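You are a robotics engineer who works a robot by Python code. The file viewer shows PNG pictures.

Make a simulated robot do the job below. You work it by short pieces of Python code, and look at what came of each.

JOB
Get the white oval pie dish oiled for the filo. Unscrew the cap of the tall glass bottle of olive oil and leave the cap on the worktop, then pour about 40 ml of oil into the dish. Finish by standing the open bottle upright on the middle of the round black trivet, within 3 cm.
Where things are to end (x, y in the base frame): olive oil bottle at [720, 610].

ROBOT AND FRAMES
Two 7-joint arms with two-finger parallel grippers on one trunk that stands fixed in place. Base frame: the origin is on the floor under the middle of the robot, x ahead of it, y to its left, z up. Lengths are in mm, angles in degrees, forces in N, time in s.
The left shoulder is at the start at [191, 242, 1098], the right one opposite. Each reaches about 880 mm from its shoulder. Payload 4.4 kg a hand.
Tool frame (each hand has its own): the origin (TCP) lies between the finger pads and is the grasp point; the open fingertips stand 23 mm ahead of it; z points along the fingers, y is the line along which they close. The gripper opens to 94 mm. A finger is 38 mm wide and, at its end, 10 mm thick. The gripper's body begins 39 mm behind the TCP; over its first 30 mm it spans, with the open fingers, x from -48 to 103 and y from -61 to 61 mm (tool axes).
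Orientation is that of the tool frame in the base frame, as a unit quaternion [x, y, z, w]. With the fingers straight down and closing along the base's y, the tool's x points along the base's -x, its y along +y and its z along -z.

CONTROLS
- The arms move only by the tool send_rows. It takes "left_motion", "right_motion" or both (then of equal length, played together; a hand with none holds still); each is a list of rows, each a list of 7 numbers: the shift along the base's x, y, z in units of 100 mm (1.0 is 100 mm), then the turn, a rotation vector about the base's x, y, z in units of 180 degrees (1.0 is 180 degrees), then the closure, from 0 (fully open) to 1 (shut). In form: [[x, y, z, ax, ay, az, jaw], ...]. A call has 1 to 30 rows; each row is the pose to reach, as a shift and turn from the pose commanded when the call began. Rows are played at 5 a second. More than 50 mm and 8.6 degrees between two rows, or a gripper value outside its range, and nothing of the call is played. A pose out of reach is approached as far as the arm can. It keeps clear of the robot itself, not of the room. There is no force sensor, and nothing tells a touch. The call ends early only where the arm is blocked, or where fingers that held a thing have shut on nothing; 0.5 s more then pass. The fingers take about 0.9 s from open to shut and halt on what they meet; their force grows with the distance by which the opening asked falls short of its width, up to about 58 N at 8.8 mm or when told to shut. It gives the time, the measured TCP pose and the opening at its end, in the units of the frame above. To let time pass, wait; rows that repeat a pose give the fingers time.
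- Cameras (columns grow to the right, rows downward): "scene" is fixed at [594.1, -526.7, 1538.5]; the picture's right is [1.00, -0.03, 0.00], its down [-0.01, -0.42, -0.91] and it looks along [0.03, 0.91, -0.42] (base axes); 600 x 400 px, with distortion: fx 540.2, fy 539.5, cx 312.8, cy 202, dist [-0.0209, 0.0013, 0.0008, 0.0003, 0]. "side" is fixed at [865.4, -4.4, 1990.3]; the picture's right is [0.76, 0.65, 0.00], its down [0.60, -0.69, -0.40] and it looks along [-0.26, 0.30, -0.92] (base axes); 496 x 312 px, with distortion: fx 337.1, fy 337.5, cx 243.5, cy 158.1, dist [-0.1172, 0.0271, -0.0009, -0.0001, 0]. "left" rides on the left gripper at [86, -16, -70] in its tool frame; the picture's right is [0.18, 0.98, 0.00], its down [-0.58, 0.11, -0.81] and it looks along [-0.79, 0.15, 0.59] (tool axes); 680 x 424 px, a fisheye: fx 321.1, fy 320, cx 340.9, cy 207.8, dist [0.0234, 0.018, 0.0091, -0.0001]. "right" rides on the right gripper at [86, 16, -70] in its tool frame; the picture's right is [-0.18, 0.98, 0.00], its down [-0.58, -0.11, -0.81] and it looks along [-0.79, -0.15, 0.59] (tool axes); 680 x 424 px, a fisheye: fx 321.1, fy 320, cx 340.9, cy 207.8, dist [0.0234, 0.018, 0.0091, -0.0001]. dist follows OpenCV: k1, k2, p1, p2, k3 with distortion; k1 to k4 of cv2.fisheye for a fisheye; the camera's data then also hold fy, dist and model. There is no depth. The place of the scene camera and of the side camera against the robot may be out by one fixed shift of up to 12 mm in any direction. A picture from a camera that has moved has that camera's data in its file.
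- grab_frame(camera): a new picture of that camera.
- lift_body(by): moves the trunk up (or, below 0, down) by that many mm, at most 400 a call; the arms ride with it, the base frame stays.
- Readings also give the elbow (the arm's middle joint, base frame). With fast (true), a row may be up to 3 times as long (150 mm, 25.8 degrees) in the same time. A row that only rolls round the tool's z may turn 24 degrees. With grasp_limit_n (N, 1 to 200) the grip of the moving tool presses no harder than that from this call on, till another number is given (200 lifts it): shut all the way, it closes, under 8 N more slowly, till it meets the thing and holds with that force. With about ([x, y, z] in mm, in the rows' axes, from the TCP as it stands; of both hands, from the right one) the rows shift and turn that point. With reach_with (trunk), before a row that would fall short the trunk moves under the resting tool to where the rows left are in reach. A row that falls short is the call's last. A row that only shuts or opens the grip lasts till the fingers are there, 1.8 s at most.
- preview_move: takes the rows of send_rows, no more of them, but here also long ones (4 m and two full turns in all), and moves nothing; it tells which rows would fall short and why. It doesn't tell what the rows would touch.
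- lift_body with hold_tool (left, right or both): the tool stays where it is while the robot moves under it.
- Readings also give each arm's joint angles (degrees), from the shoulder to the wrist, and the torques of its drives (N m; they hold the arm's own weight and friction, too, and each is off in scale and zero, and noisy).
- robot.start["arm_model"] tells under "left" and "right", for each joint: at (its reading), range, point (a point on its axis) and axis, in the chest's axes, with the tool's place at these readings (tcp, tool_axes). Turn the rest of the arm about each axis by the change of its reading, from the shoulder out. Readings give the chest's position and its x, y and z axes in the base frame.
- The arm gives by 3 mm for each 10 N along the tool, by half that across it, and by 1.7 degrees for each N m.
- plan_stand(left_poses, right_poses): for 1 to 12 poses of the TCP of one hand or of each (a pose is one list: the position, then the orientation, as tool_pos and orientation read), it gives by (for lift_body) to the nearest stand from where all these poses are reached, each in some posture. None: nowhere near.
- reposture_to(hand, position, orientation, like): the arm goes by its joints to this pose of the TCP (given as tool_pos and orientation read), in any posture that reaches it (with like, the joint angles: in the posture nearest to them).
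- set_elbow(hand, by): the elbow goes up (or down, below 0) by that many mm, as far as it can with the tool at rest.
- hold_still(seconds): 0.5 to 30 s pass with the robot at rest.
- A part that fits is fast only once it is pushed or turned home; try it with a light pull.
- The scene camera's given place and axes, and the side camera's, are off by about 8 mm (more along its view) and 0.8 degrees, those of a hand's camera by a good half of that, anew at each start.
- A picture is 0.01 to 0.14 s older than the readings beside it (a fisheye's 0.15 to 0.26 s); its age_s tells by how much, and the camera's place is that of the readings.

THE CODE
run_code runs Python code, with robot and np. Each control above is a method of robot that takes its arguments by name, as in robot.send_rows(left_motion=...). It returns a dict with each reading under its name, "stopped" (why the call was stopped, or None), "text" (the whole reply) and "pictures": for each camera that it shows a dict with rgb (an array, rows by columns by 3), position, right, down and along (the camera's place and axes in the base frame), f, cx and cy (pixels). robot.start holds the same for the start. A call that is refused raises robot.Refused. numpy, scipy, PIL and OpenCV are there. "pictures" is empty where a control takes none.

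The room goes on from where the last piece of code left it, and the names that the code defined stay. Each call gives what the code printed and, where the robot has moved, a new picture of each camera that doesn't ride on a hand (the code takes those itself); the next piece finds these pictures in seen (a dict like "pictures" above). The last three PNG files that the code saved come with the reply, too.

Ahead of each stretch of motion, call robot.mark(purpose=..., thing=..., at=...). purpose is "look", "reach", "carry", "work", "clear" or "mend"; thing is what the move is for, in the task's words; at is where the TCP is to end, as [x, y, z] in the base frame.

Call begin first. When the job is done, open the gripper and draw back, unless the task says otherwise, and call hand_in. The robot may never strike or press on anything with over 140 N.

Request:
begin()

```text
The code runs in /workdir/runs/start0.
t: 0.0
left_tool_pos: [392.4, 307.7, 1399.0]
left_orientation: [0.0, 1.0, -0.001, 0.0]
left_opening: 94.2
left_joint angles: [56.6, 144.0, 15.8, 100.8, 154.5, -115.2, 37.2]
left_joint torques: [2.71, 10.26, 4.63, -7.08, -0.01, 0.02, 0.04]
left_elbow: [146.6, 477.5, 1386.5]
right_tool_pos: [458.6, -36.0, 1424.7]
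right_orientation: [0.0, 1.0, 0.0, 0.001]
right_opening: 94.0
right_joint angles: [166.9, 54.9, -73.1, 88.6, -38.0, 115.2, -94.0]
right_joint torques: [16.46, 2.52, 6.34, -5.78, -0.02, 0.09, -0.18]
right_elbow: [417.7, -333.5, 1414.0]
trunk travel left (down, up): [-116.0, 272.0]
chest position: [152.6, 0.3, 1108.0]
chest axes: [[0.8812, 0.0004, -0.4727], [-0.0004, 1.0, 0.0], [0.4727, 0.0002, 0.8812]]
at 0 s; pictures: scene, side
```

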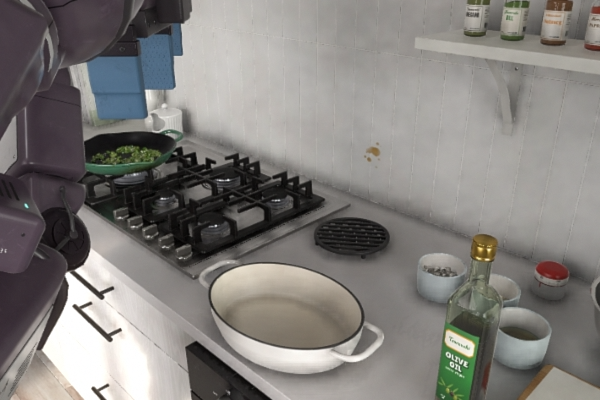

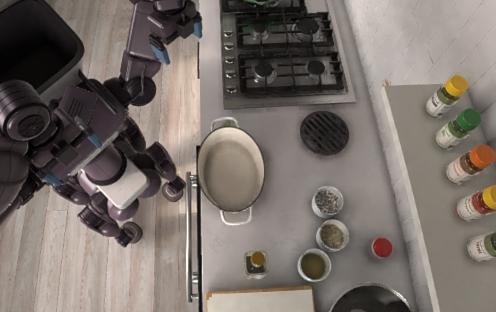

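```python
from PIL import Image
import cv2, json
st=robot.start
print(st.keys())
print(st['text'])
print(st['arm_model'])
P={}
for c in ['scene','side','left','right']:
    r=robot.grab_frame(camera=c)
    P[c]=r['pictures'][c]
    print(c,{k:v for k,v in P[c].items() if k!='rgb'})
def up(rgb,s,name,box=None):
    im=Image.fromarray(rgb)
    if box: im=im.crop(box)
    im.resize((int(im.width*s),int(im.height*s)),Image.BICUBIC).save(name)
up(P['scene']['rgb'],2.5,'a.png');up(P['side']['rgb'],3,'b.png')
up(np.vstack([P['left']['rgb'],P['right']['rgb']]),1.5,'c.png')
```

```text
dict_keys(['stopped', 'text', 't', 'left_tool_pos', 'left_orientation', 'left_opening', 'left_joint angles', 'left_joint torques', 'left_elbow', 'right_tool_pos', 'right_orientation', 'right_opening', 'right_joint angles', 'right_joint torques', 'right_elbow', 'trunk travel left (down, up)', 'chest position', 'chest axes', 'pictures', 'arm_model'])
t: 0.0
left_tool_pos: [392.4, 307.7, 1399.0]
left_orientation: [0.0, 1.0, -0.001, 0.0]
left_opening: 94.2
left_joint angles: [56.6, 144.0, 15.8, 100.8, 154.5, -115.2, 37.2]
left_joint torques: [2.71, 10.26, 4.63, -7.08, -0.01, 0.02, 0.04]
left_elbow: [146.6, 477.5, 1386.5]
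right_tool_pos: [458.6, -36.0, 1424.7]
right_orientation: [0.0, 1.0, 0.0, 0.001]
right_opening: 94.0
right_joint angles: [166.9, 54.9, -73.1, 88.6, -38.0, 115.2, -94.0]
right_joint torques: [16.46, 2.52, 6.34, -5.78, -0.02, 0.09, -0.18]
right_elbow: [417.7, -333.5, 1414.0]
trunk travel left (down, up): [-116.0, 272.0]
chest position: [152.6, 0.3, 1108.0]
chest axes: [[0.8812, 0.0004, -0.4727], [-0.0004, 1.0, 0.0], [0.4727, 0.0002, 0.8812]]
{'left': {'at': [56.65, 143.99, 15.84, 100.83, 154.48, -115.17, 37.21], 'range': [[-66.0, 170.0], [-23.0, 147.0], [-147.0, 147.0], [2.0, 144.0], [-164.0, 164.0], [-115.0, 115.0], [-172.0, 172.0]], 'point': [[20.0, 170.8, 0.0], [38.3, 241.9, 9.4], [-17.9, 316.9, 71.3], [-138.1, 478.2, 242.2], [-103.6, 436.0, 343.5], [-1.5, 307.4, 511.7], [24.5, 307.4, 463.2]], 'axis': [[0.0, -0.9553, -0.2955], [0.5498, -0.2468, 0.798], [0.5004, -0.6677, -0.5513], [0.7935, 0.6083, -0.0165], [-0.4343, 0.547, -0.7157], [-0.5325, -0.7967, -0.2858], [-0.4729, 0.0, 0.8811]], 'slides': [False, False, False, False, False, False, False], 'tcp': [75.1, 307.4, 369.0], 'tool_axes': [[-0.8811, -0.0005, -0.4729], [-0.0005, 1.0, -0.0002], [0.4729, 0.0, -0.8811]]}, 'right': {'at': [166.91, 54.85, -73.12, 88.62, -37.99, 115.16, -93.96], 'range': [[-66.0, 170.0], [-23.0, 147.0], [-147.0, 147.0], [2.0, 144.0], [-164.0, 164.0], [-115.0, 115.0], [-172.0, 172.0]], 'point': [[20.0, -170.8, 0.0], [25.0, -232.0, 41.2], [45.1, -272.0, 144.2], [87.3, -336.4, 396.7], [77.0, -248.5, 470.3], [42.7, -36.4, 565.4], [68.7, -36.4, 517.0]], 'axis': [[0.0, -0.9553, 0.2955], [0.974, -0.067, -0.2164], [0.1793, -0.3559, 0.9172], [-0.9722, -0.2066, 0.11], [-0.146, 0.9026, 0.405], [-0.8788, 0.0697, -0.4721], [0.4733, 0.0007, -0.8809]], 'slides': [False, False, False, False, False, False, False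], 'tcp': [119.4, -36.3, 422.7], 'tool_axes': [[-0.8809, 0.0006, -0.4733], [0.0002, 1.0, 0.0009], [0.4733, 0.0007, -0.8809]]}}
scene {'position': array([ 594.1, -526.7, 1538.5]), 'right': array([ 0.9996, -0.029 ,  0.    ]), 'down': array([-0.0121, -0.4163, -0.9091]), 'along': array([ 0.0263,  0.9087, -0.4165]), 'f': 540.2, 'cx': 312.8, 'cy': 202.0, 'fy': 539.5, 'dist': array([-0.0209,  0.0013,  0.0008,  0.0003,  0.    ]), 'model': 'radial', 'age_s': 0.014}
side {'position': array([ 865.4,   -4.4, 1990.3]), 'right': array([0.7559, 0.6547, 0.    ]), 'down': array([ 0.6011, -0.6941, -0.3962]), 'along': array([-0.2594,  0.2995, -0.9182]), 'f': 337.1, 'cx': 243.5, 'cy': 158.1, 'fy': 337.5, 'dist': array([-1.172e-01,  2.710e-02, -9.000e-04, -1.000e-04,  0.000e+00]), 'model': 'radial', 'age_s': 0.042}
left {'position': array([ 308.9,  291.7, 1469. ]), 'right': array([-0.1858,  0.9826, -0.0026]), 'down': array([0.5812, 0.112 , 0.806 ]), 'along': array([ 0.7923,  0.1482, -0.5919]), 'f': 321.1, 'cx': 340.9, 'cy': 207.8, 'fy': 320.0, 'dist': array([ 0.0234,  0.018 ,  0.0091, -0.0001]), 'model': 'fisheye', 'age_s': 0.215}
right {'position': array([ 371.4,  -19.8, 1494.5]), 'right': array([1.834e-01, 9.831e-01, 7.000e-04]), 'down': array([ 0.5814, -0.1091,  0.8063]), 'along': array([ 0.7927, -0.1475, -0.5915]), 'f': 321.1, 'cx': 340.9, 'cy': 207.8, 'fy': 320.0, 'dist': array([ 0.0234,  0.018 ,  0.0091, -0.0001]), 'model': 'fisheye', 'age_s': 0.258}
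at 0 s; pictures: a.png, b.png, c.png
```

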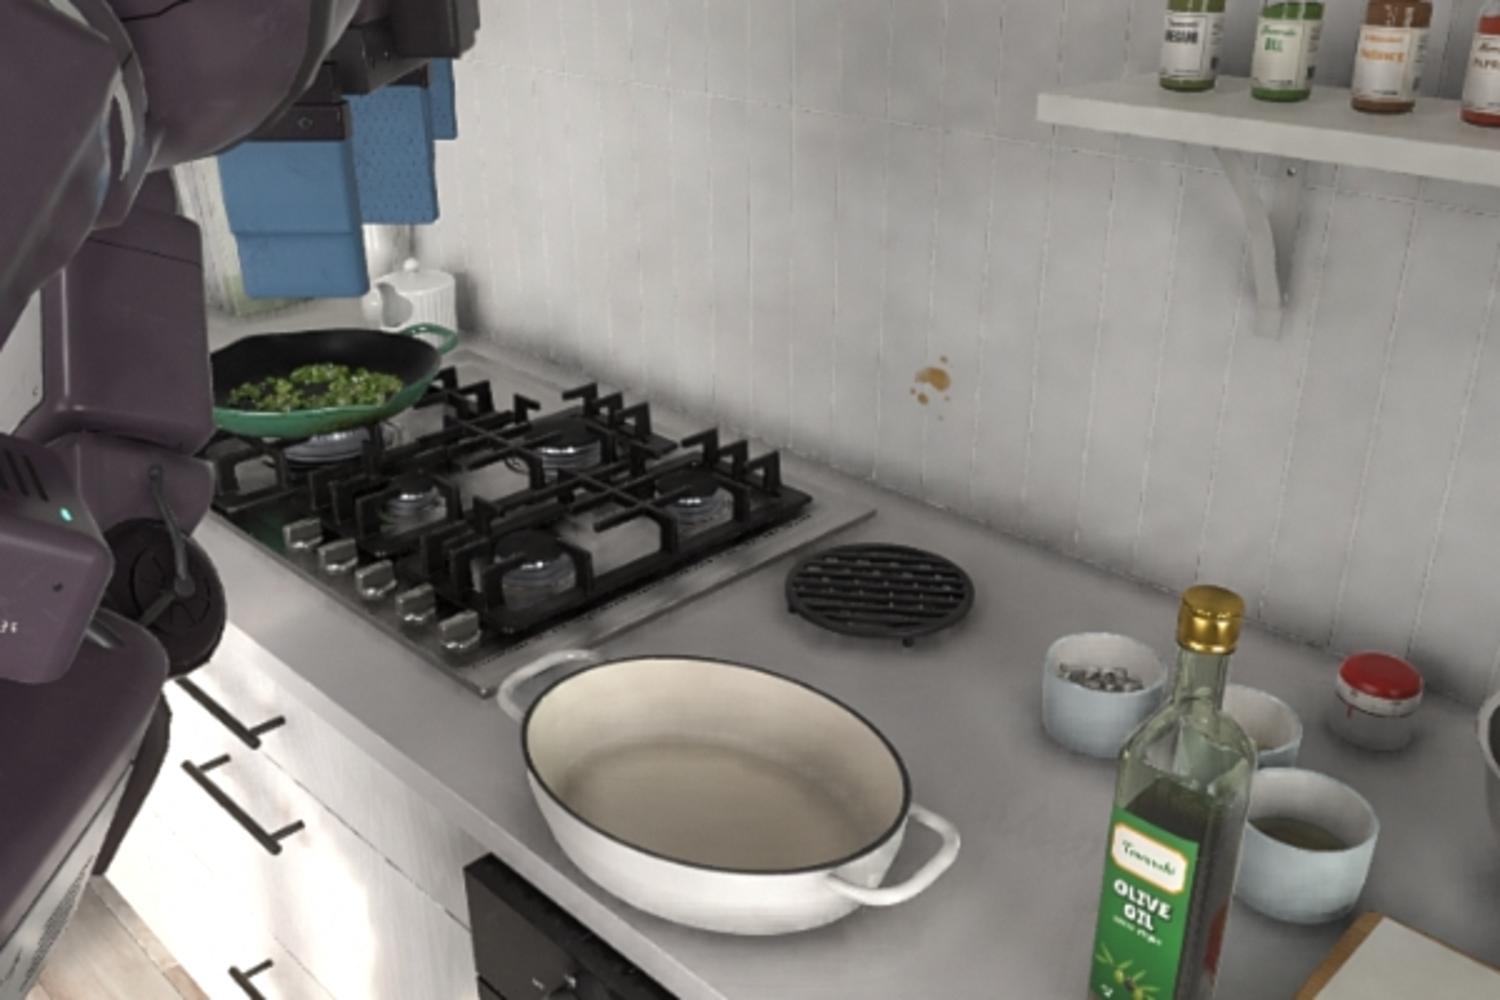

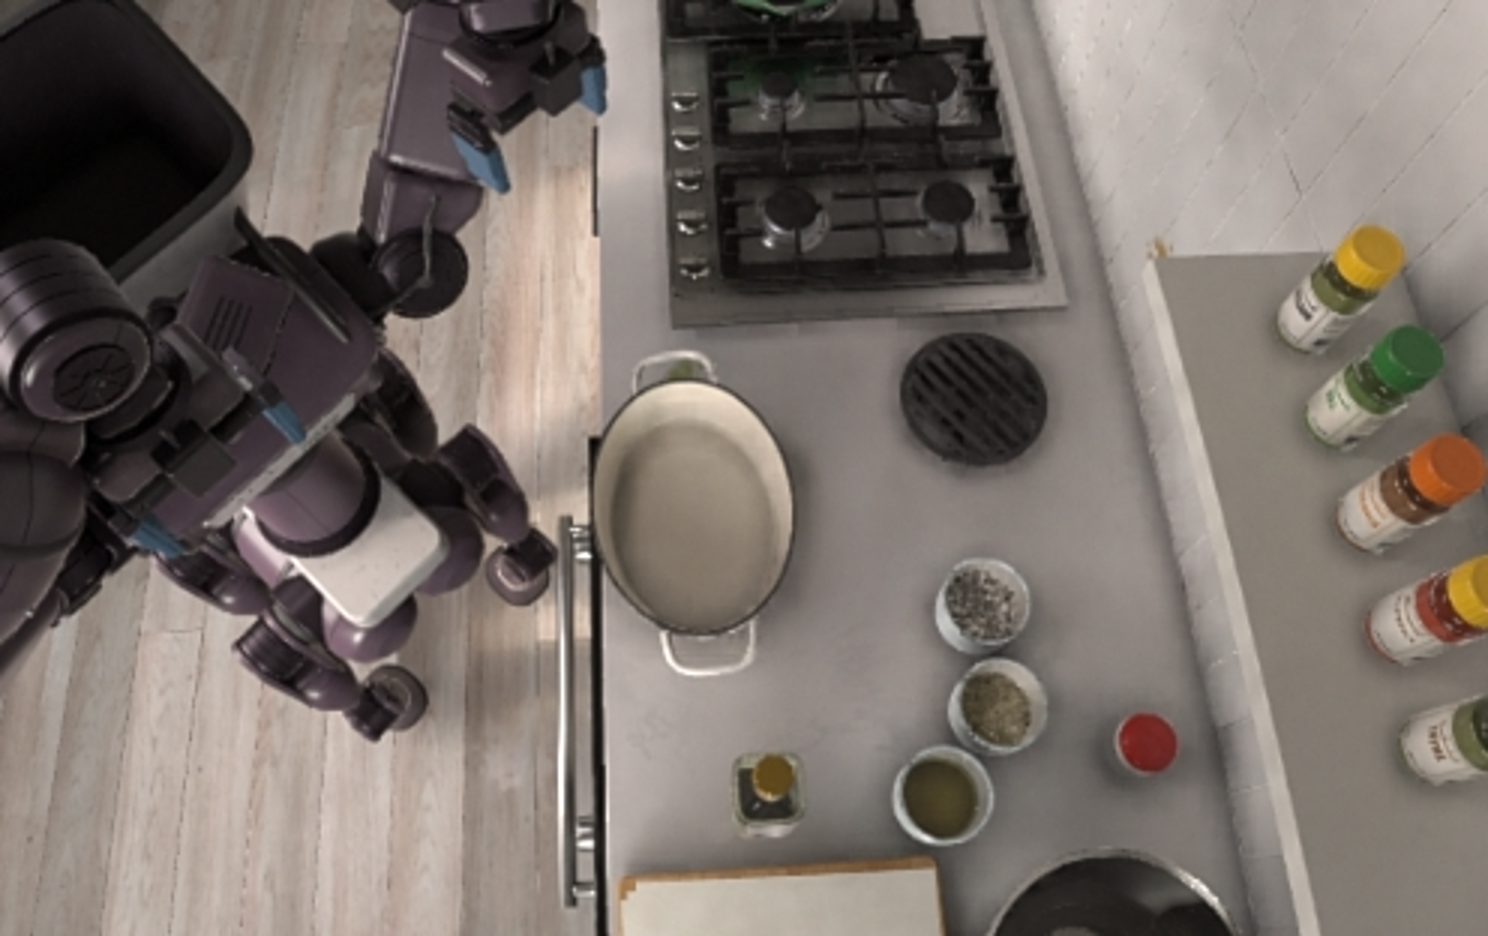

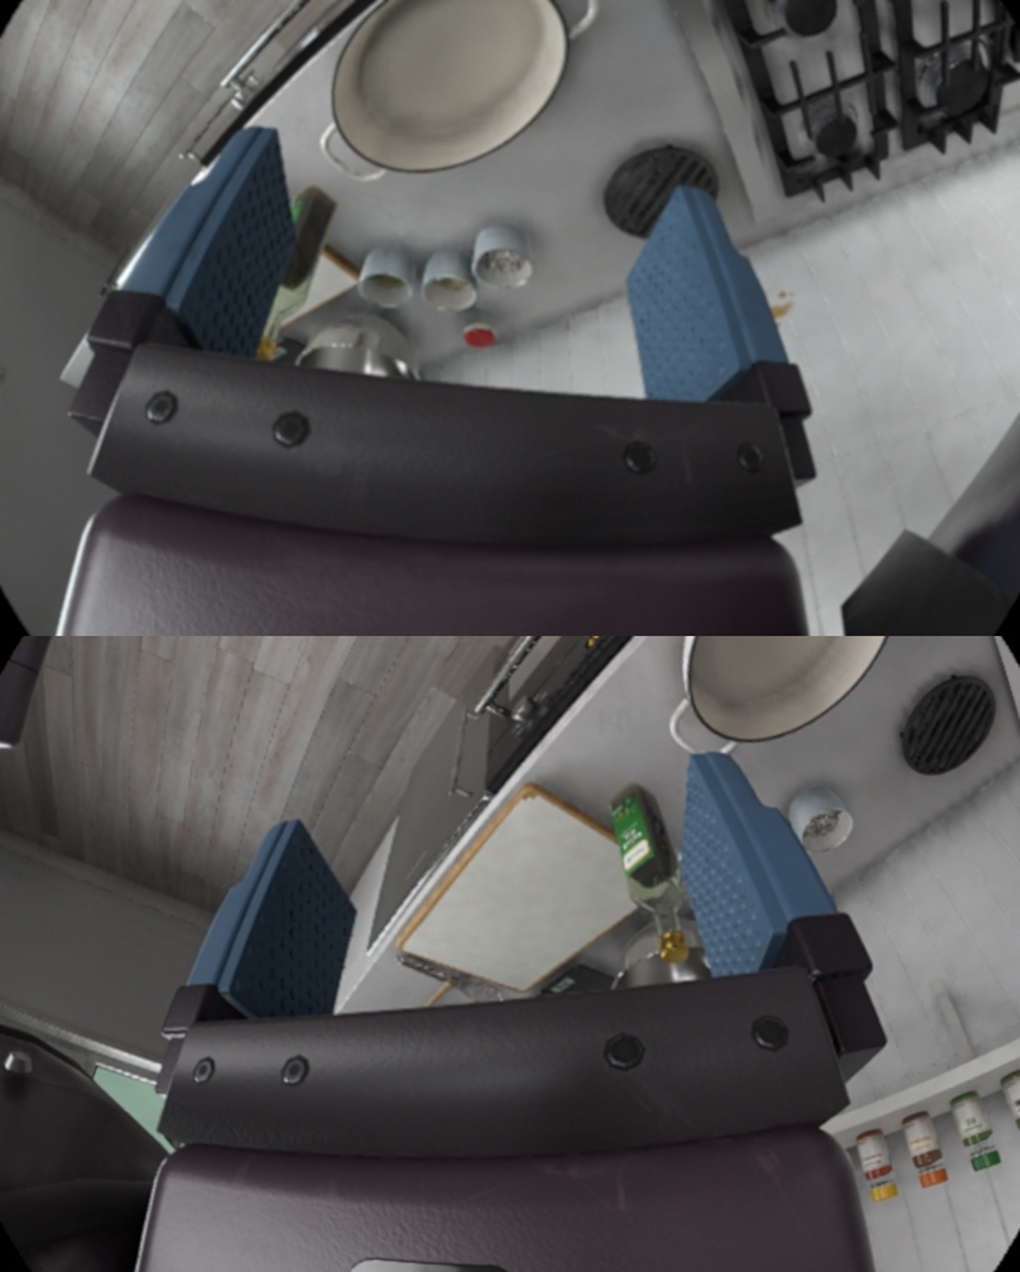

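```python
from scipy.spatial.transform import Rotation as Rot, Slerp
from scipy.optimize import least_squares
np.set_printoptions(precision=2,suppress=True)
def KM(p): return np.array([[p['f'],0,p['cx']],[0,p['fy'],p['cy']],[0,0,1.]])
def RM(p): return np.array([p['right'],p['down'],p['along']]).T
def ray(p,uv):
    a=np.array(uv,float).reshape(-1,1,2)
    if p['model']=='fisheye': n=cv2.fisheye.undistortPoints(a,KM(p),np.array(p['dist']))
    else: n=cv2.undistortPoints(a,KM(p),np.array(p['dist']))
    d=RM(p)@np.append(n.ravel(),1); return np.array(p['position']),d/np.linalg.norm(d)
def proj(p,X):
    X=np.array(X,float).reshape(-1,3)
    c=((X-p['position'])@RM(p)).reshape(-1,1,3)
    if p['model']=='fisheye': u,_=cv2.fisheye.projectPoints(c,np.zeros(3),np.zeros(3),KM(p),np.array(p['dist']))
    else: u,_=cv2.projectPoints(c,np.zeros(3),np.zeros(3),KM(p),np.array(p['dist']))
    return u.reshape(-1,2)
def onz(p,uv,z):
    o,d=ray(p,uv); return o+d*(z-o[2])/d[2]
def tri(obs):
    A=np.zeros((3,3));b=np.zeros(3)
    rs=[ray(p,uv) for p,uv in obs]
    for o,d in rs:
        M=np.eye(3)-np.outer(d,d);A+=M;b+=M@o
    X=np.linalg.solve(A,b)
    return X,np.array([np.linalg.norm(np.cross(X-o,d)) for o,d in rs])
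def S(u,v): return (P['scene'],((u+.5)/2.5-.5,(v+.5)/2.5-.5))
def D(u,v): return (P['side'],((u+.5)/3-.5,(v+.5)/3-.5))
def L(u,v): return (P['left'],((u+.5)/1.5-.5,(v+.5)/1.5-.5))
def R(u,v): return (P['right'],((u+.5)/1.5-.5,(v-636+.5)/1.5-.5))
print('captop',tri([S(1213,599),D(774,775),R(674,952)]))
print('trivet',tri([S(880,588),D(974,397),L(662,193),R(948,725)]))
print('timer',tri([S(1380,672),D(1146,742),L(479,337)]))
print('hob corner front',tri([S(487,693),D(672,327)]))
print('hob corner back',tri([S(876,512),D(1067,305),L(757,222)]))
print('dish handle',tri([S(930,878),D(708,672),L(338,168)]))
print('dish handle far',tri([S(535,668),D(672,355)]))
print('board corner',tri([D(620,880),R(529,784)]))
print('board corner2',tri([D(937,858),S(1370,913)]))
up(P['scene']['rgb'],6,'a.png',(410,220,560,400));up(P['side']['rgb'],12,'b.png',(225,230,300,300))
up(P['right']['rgb'],7,'c.png',(380,80,500,230))
```

```text
captop (array([ 830.93,   86.07, 1193.25]), array([9.5 , 2.35, 8.94]))
trivet (array([712.61, 606.73, 918.29]), array([13.86,  7.23, 10.72, 12.23]))
timer (array([1089.57,  377.65,  965.71]), array([9.  , 5.06, 9.84]))
hob corner front (array([374.95, 447.5 , 920.47]), array([2.29, 2.29]))
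hob corner back (array([730.31, 794.53, 918.33]), array([ 6.13,  4.93, 10.39]))
dish handle (array([703.25, 141.14, 976.26]), array([2.65, 5.85, 5.02]))
dish handle far (array([426.14, 396.15, 975.83]), array([1.79, 1.79]))
board corner (array([766.3 , -64.87, 910.72]), array([2.81, 2.81]))
board corner2 (array([998.91, 159.99, 922.81]), array([4.32, 4.32]))
at 0 s; pictures: a.png, b.png, c.png
```

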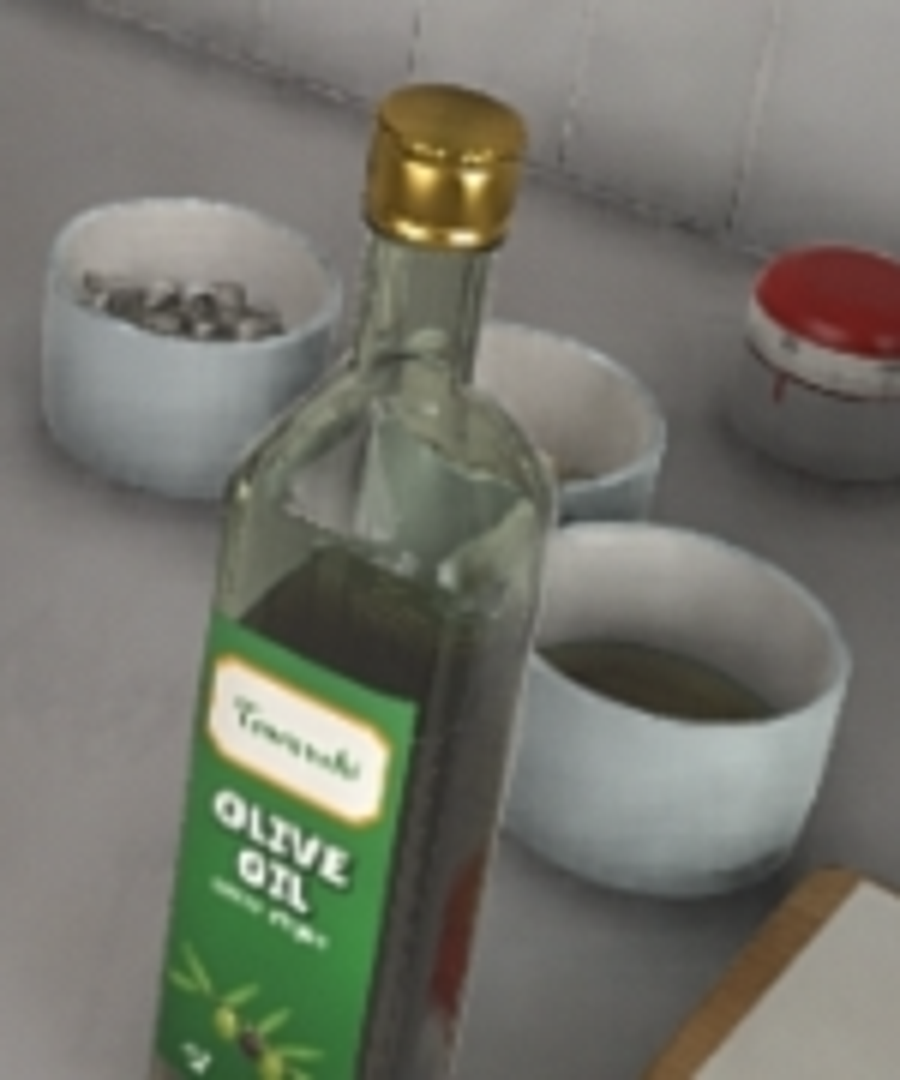

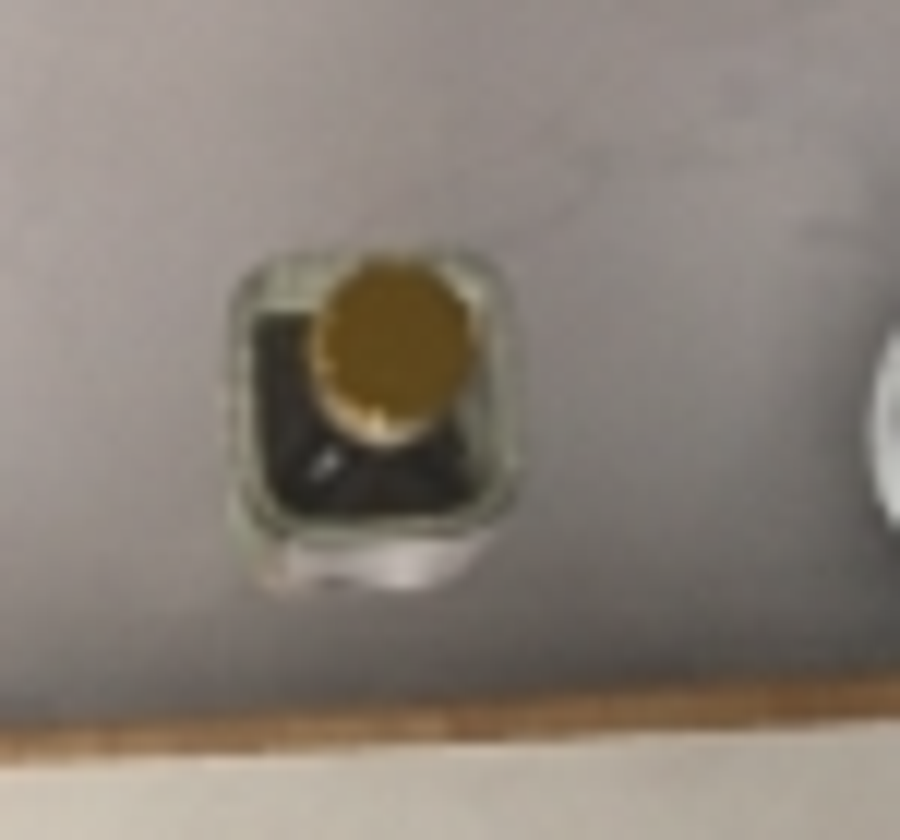

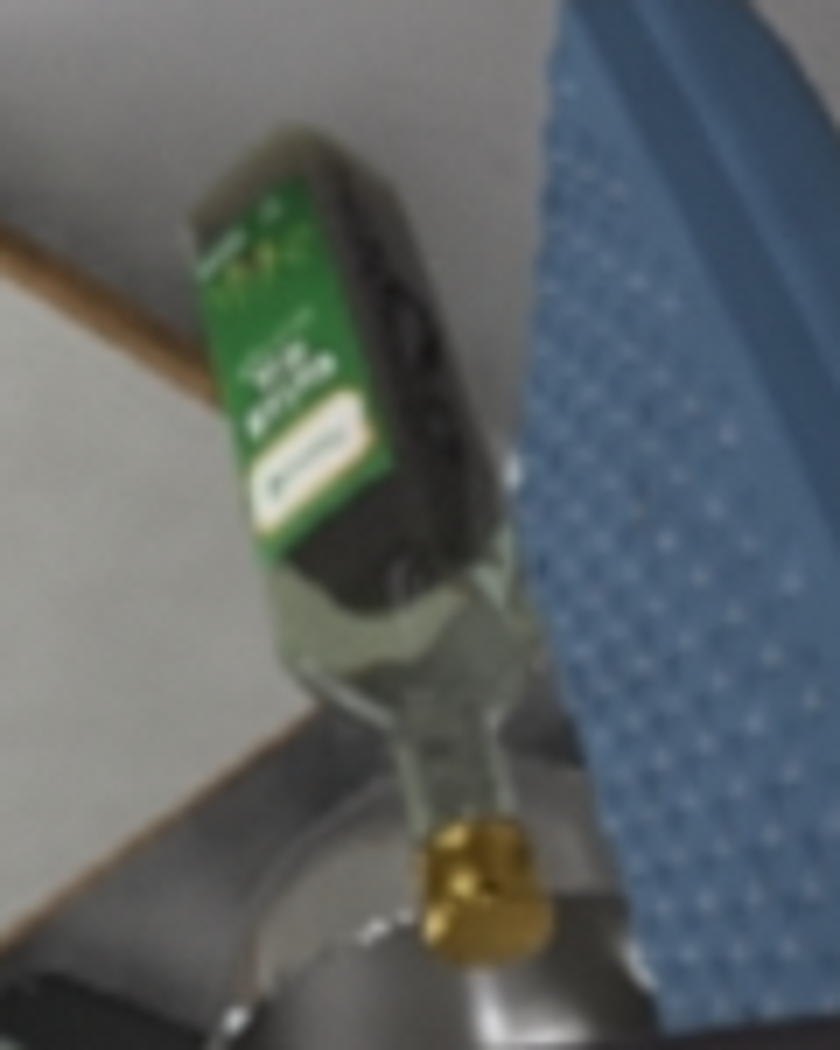

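```python
def avg(c,n=6):
    fs=[robot.grab_frame(camera=c)['pictures'][c] for i in range(n)]
    p=dict(fs[-1]); p['rgb']=np.clip(np.mean([f['rgb'].astype(float) for f in fs],0)+.5,0,255).astype(np.uint8); return p
for c in P: P[c]=avg(c)
P0=dict(P)
from PIL import ImageDraw
def zoom(p,box,s,name=None,pts=None,gam=1.0,lines=None,step=10):
    rgb=p['rgb'] if isinstance(p,dict) else p
    rgb=(255*(rgb/255.)**gam).astype(np.uint8)
    im=Image.fromarray(rgb).crop(box); im=im.resize((int(im.width*s),int(im.height*s)),Image.BICUBIC)
    d=ImageDraw.Draw(im)
    f=lambda u,v:((u-box[0]+.5)*s,(v-box[1]+.5)*s)
    for u in range((box[0]//step+1)*step,box[2],step):
        x=f(u,0)[0]; d.line([(x,0),(x,6)],fill=(255,255,0)); d.text((x-8,7),str(u),fill=(255,255,0))
    for v in range((box[1]//step+1)*step,box[3],step):
        y=f(0,v)[1]; d.line([(0,y),(6,y)],fill=(255,255,0)); d.text((8,y-5),str(v),fill=(255,255,0))
    if pts is not None:
        for u,v in pts:
            x,y=f(u,v); d.ellipse([x-2,y-2,x+2,y+2],fill=(255,0,0))
    if lines is not None:
        for ln in lines: d.line([f(u,v) for u,v in ln],fill=(255,0,255))
    if name: im.save(name)
    return im
zoom(P['left'],(130,0,680,260),3,'a.png',gam=.7,step=20)
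zoom(P['right'],(230,0,680,260),3.5,'b.png',gam=.7,step=20)
zoom(P['side'],(180,0,420,312),4.5,'c.png',gam=.7,step=20)
print(robot.grab_frame(camera='side')['t'])
```

```text
Traceback (most recent call last):
  File "code3", line 28, in <module>
    print(robot.grab_frame(camera='side')['t'])
          ~~~~~~~~~~~~~~~~~~~~~~~~~~~~~~~^^^^^
KeyError: 't'
at 0 s; pictures: a.png, b.png, c.png
```

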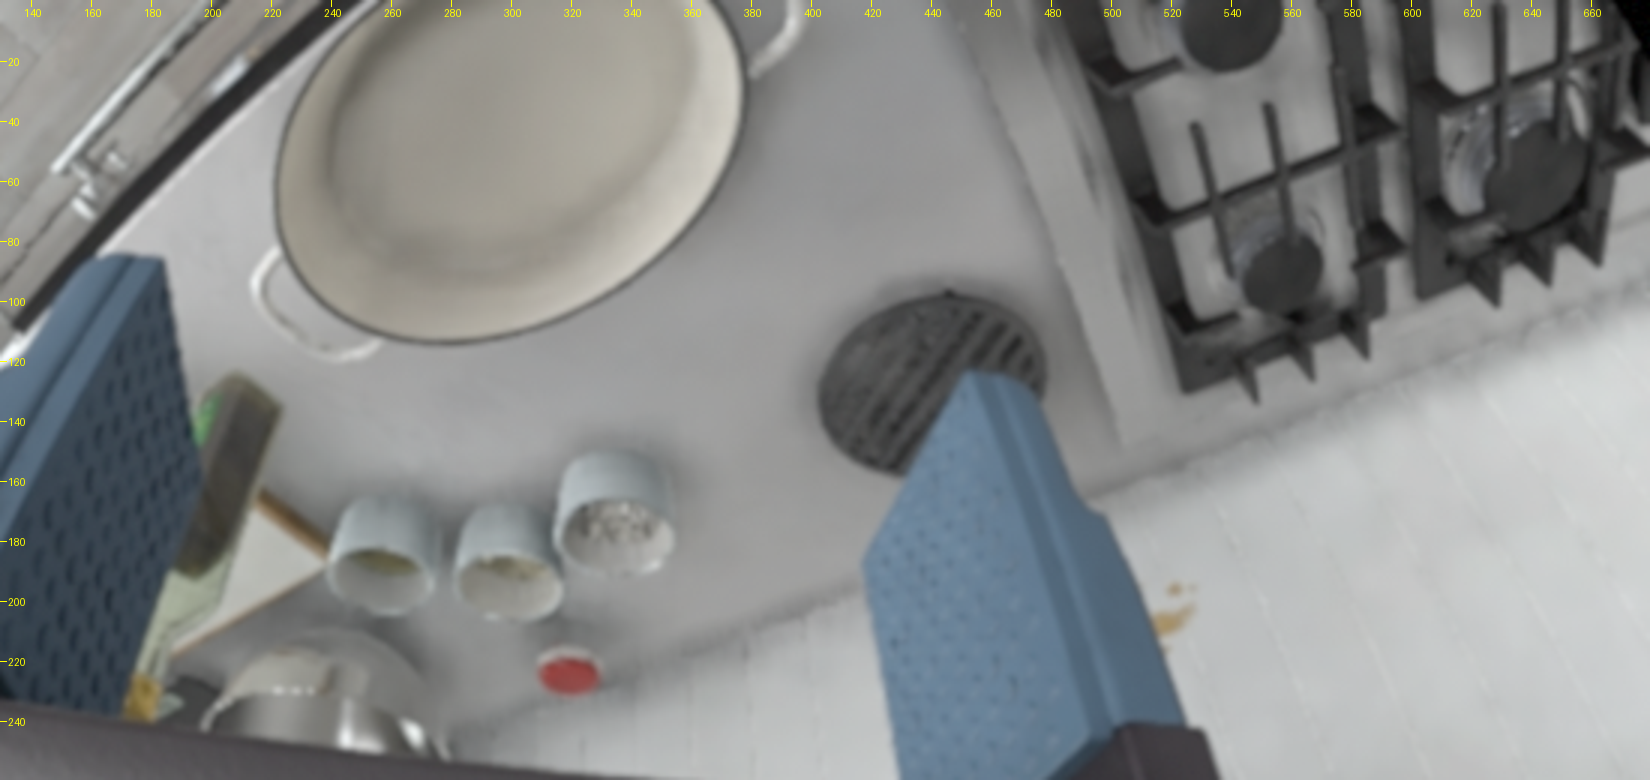

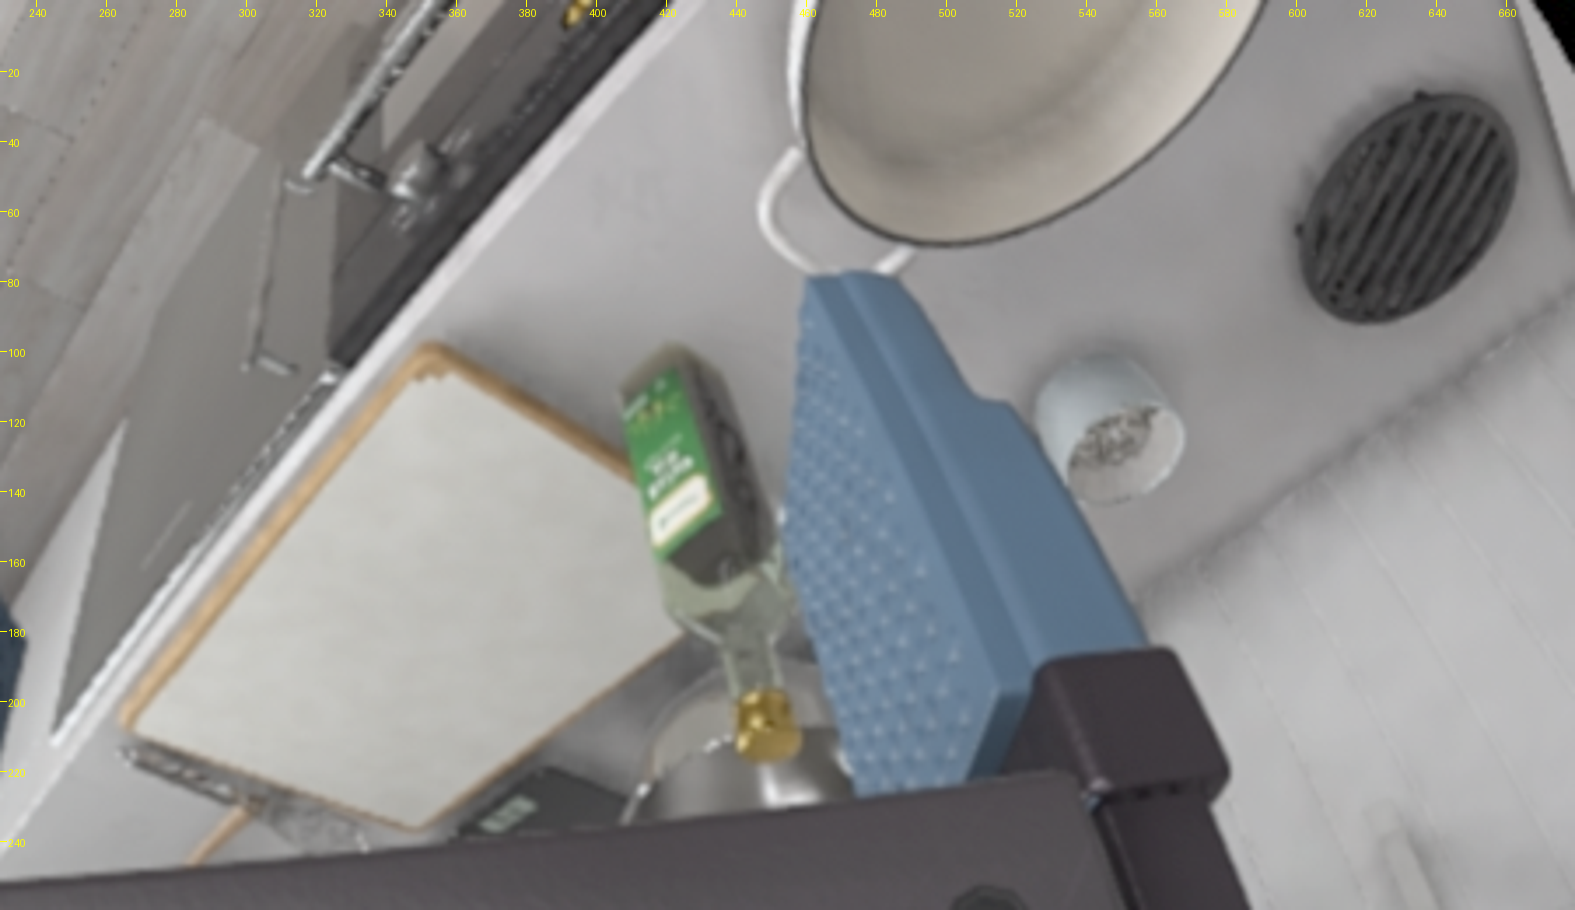

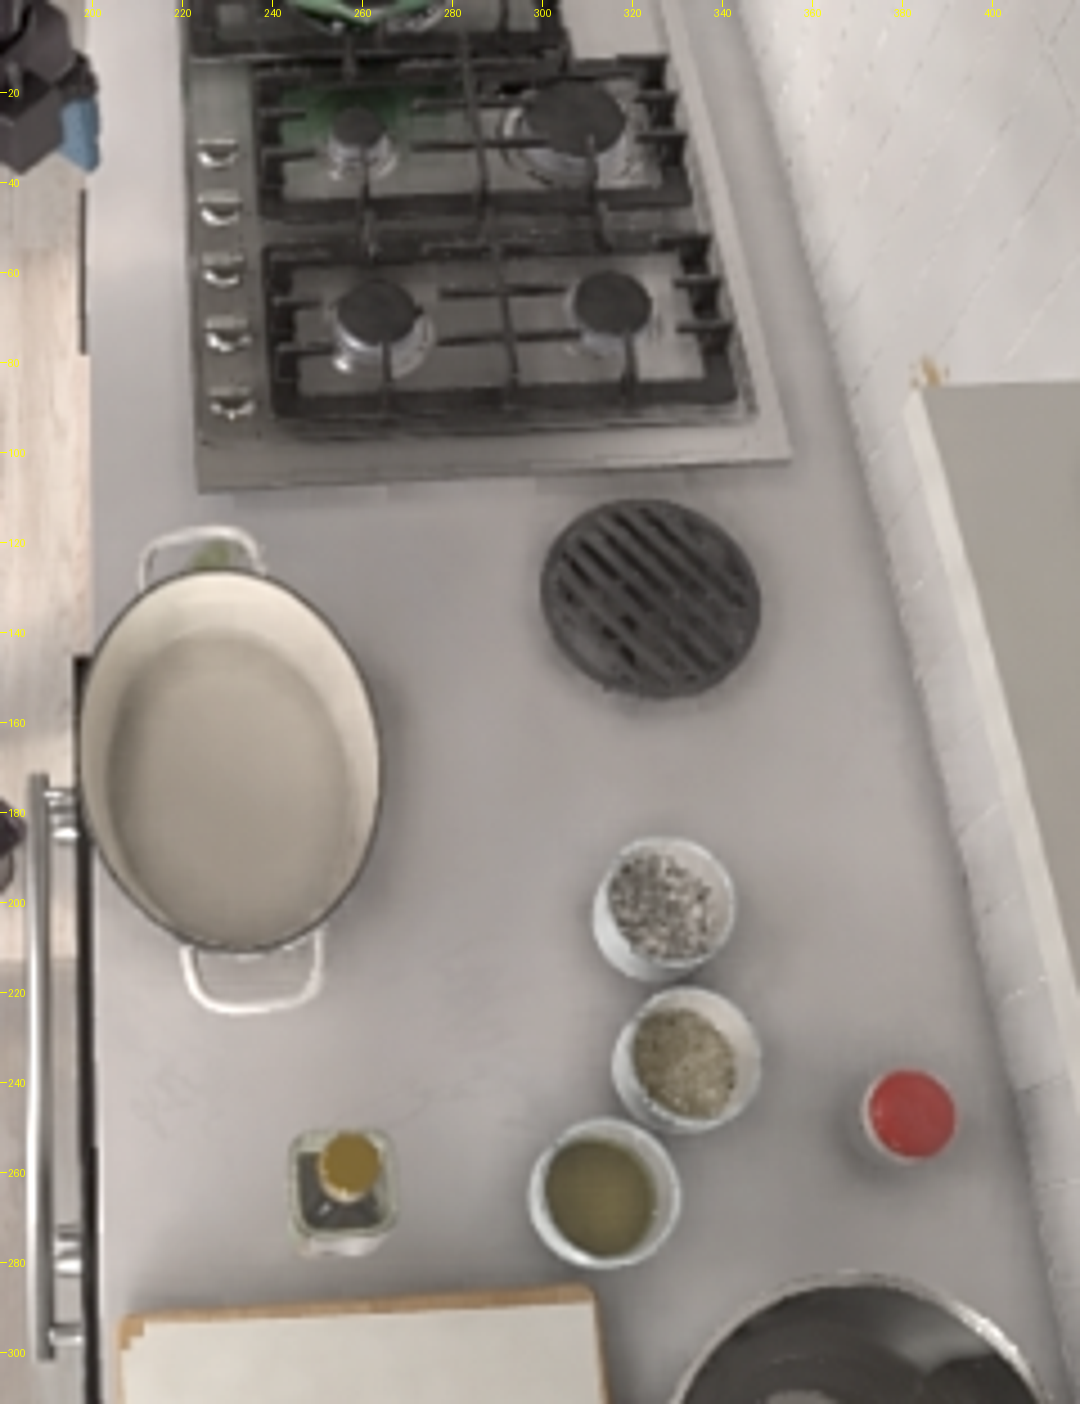

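```python
cur=dict(st)
def pose(h,r=None):
    r=r or cur
    return np.array(r[h+'_tool_pos'],float),Rot.from_quat(r[h+'_orientation'])
def tips(h,r=None):
    r=r or cur
    p,Rr=pose(h,r);o=r[h+'_opening']/2
    return np.array([p+Rr.apply([x,s*(o+t),23]) for s in(-1,1) for x in(-19,19) for t in(0,10)])
T=np.vstack([tips('left'),tips('right')])
zoom(P['scene'],(60,0,400,290),4.5,'a.png',gam=.7,step=20,pts=proj(P['scene'],T))
zoom(P['side'],(30,0,220,200),6,'b.png',gam=.7,step=20,pts=proj(P['side'],T))
a=zoom(P['left'],(100,50,560,280),3,None,gam=.7,step=20,pts=proj(P['left'],tips('left')))
b=zoom(P['right'],(100,50,560,280),3,None,gam=.7,step=20,pts=proj(P['right'],tips('right')))
Image.fromarray(np.vstack([a,b])).save('c.png')
```

```text
at 0 s; pictures: a.png, b.png, c.png
```

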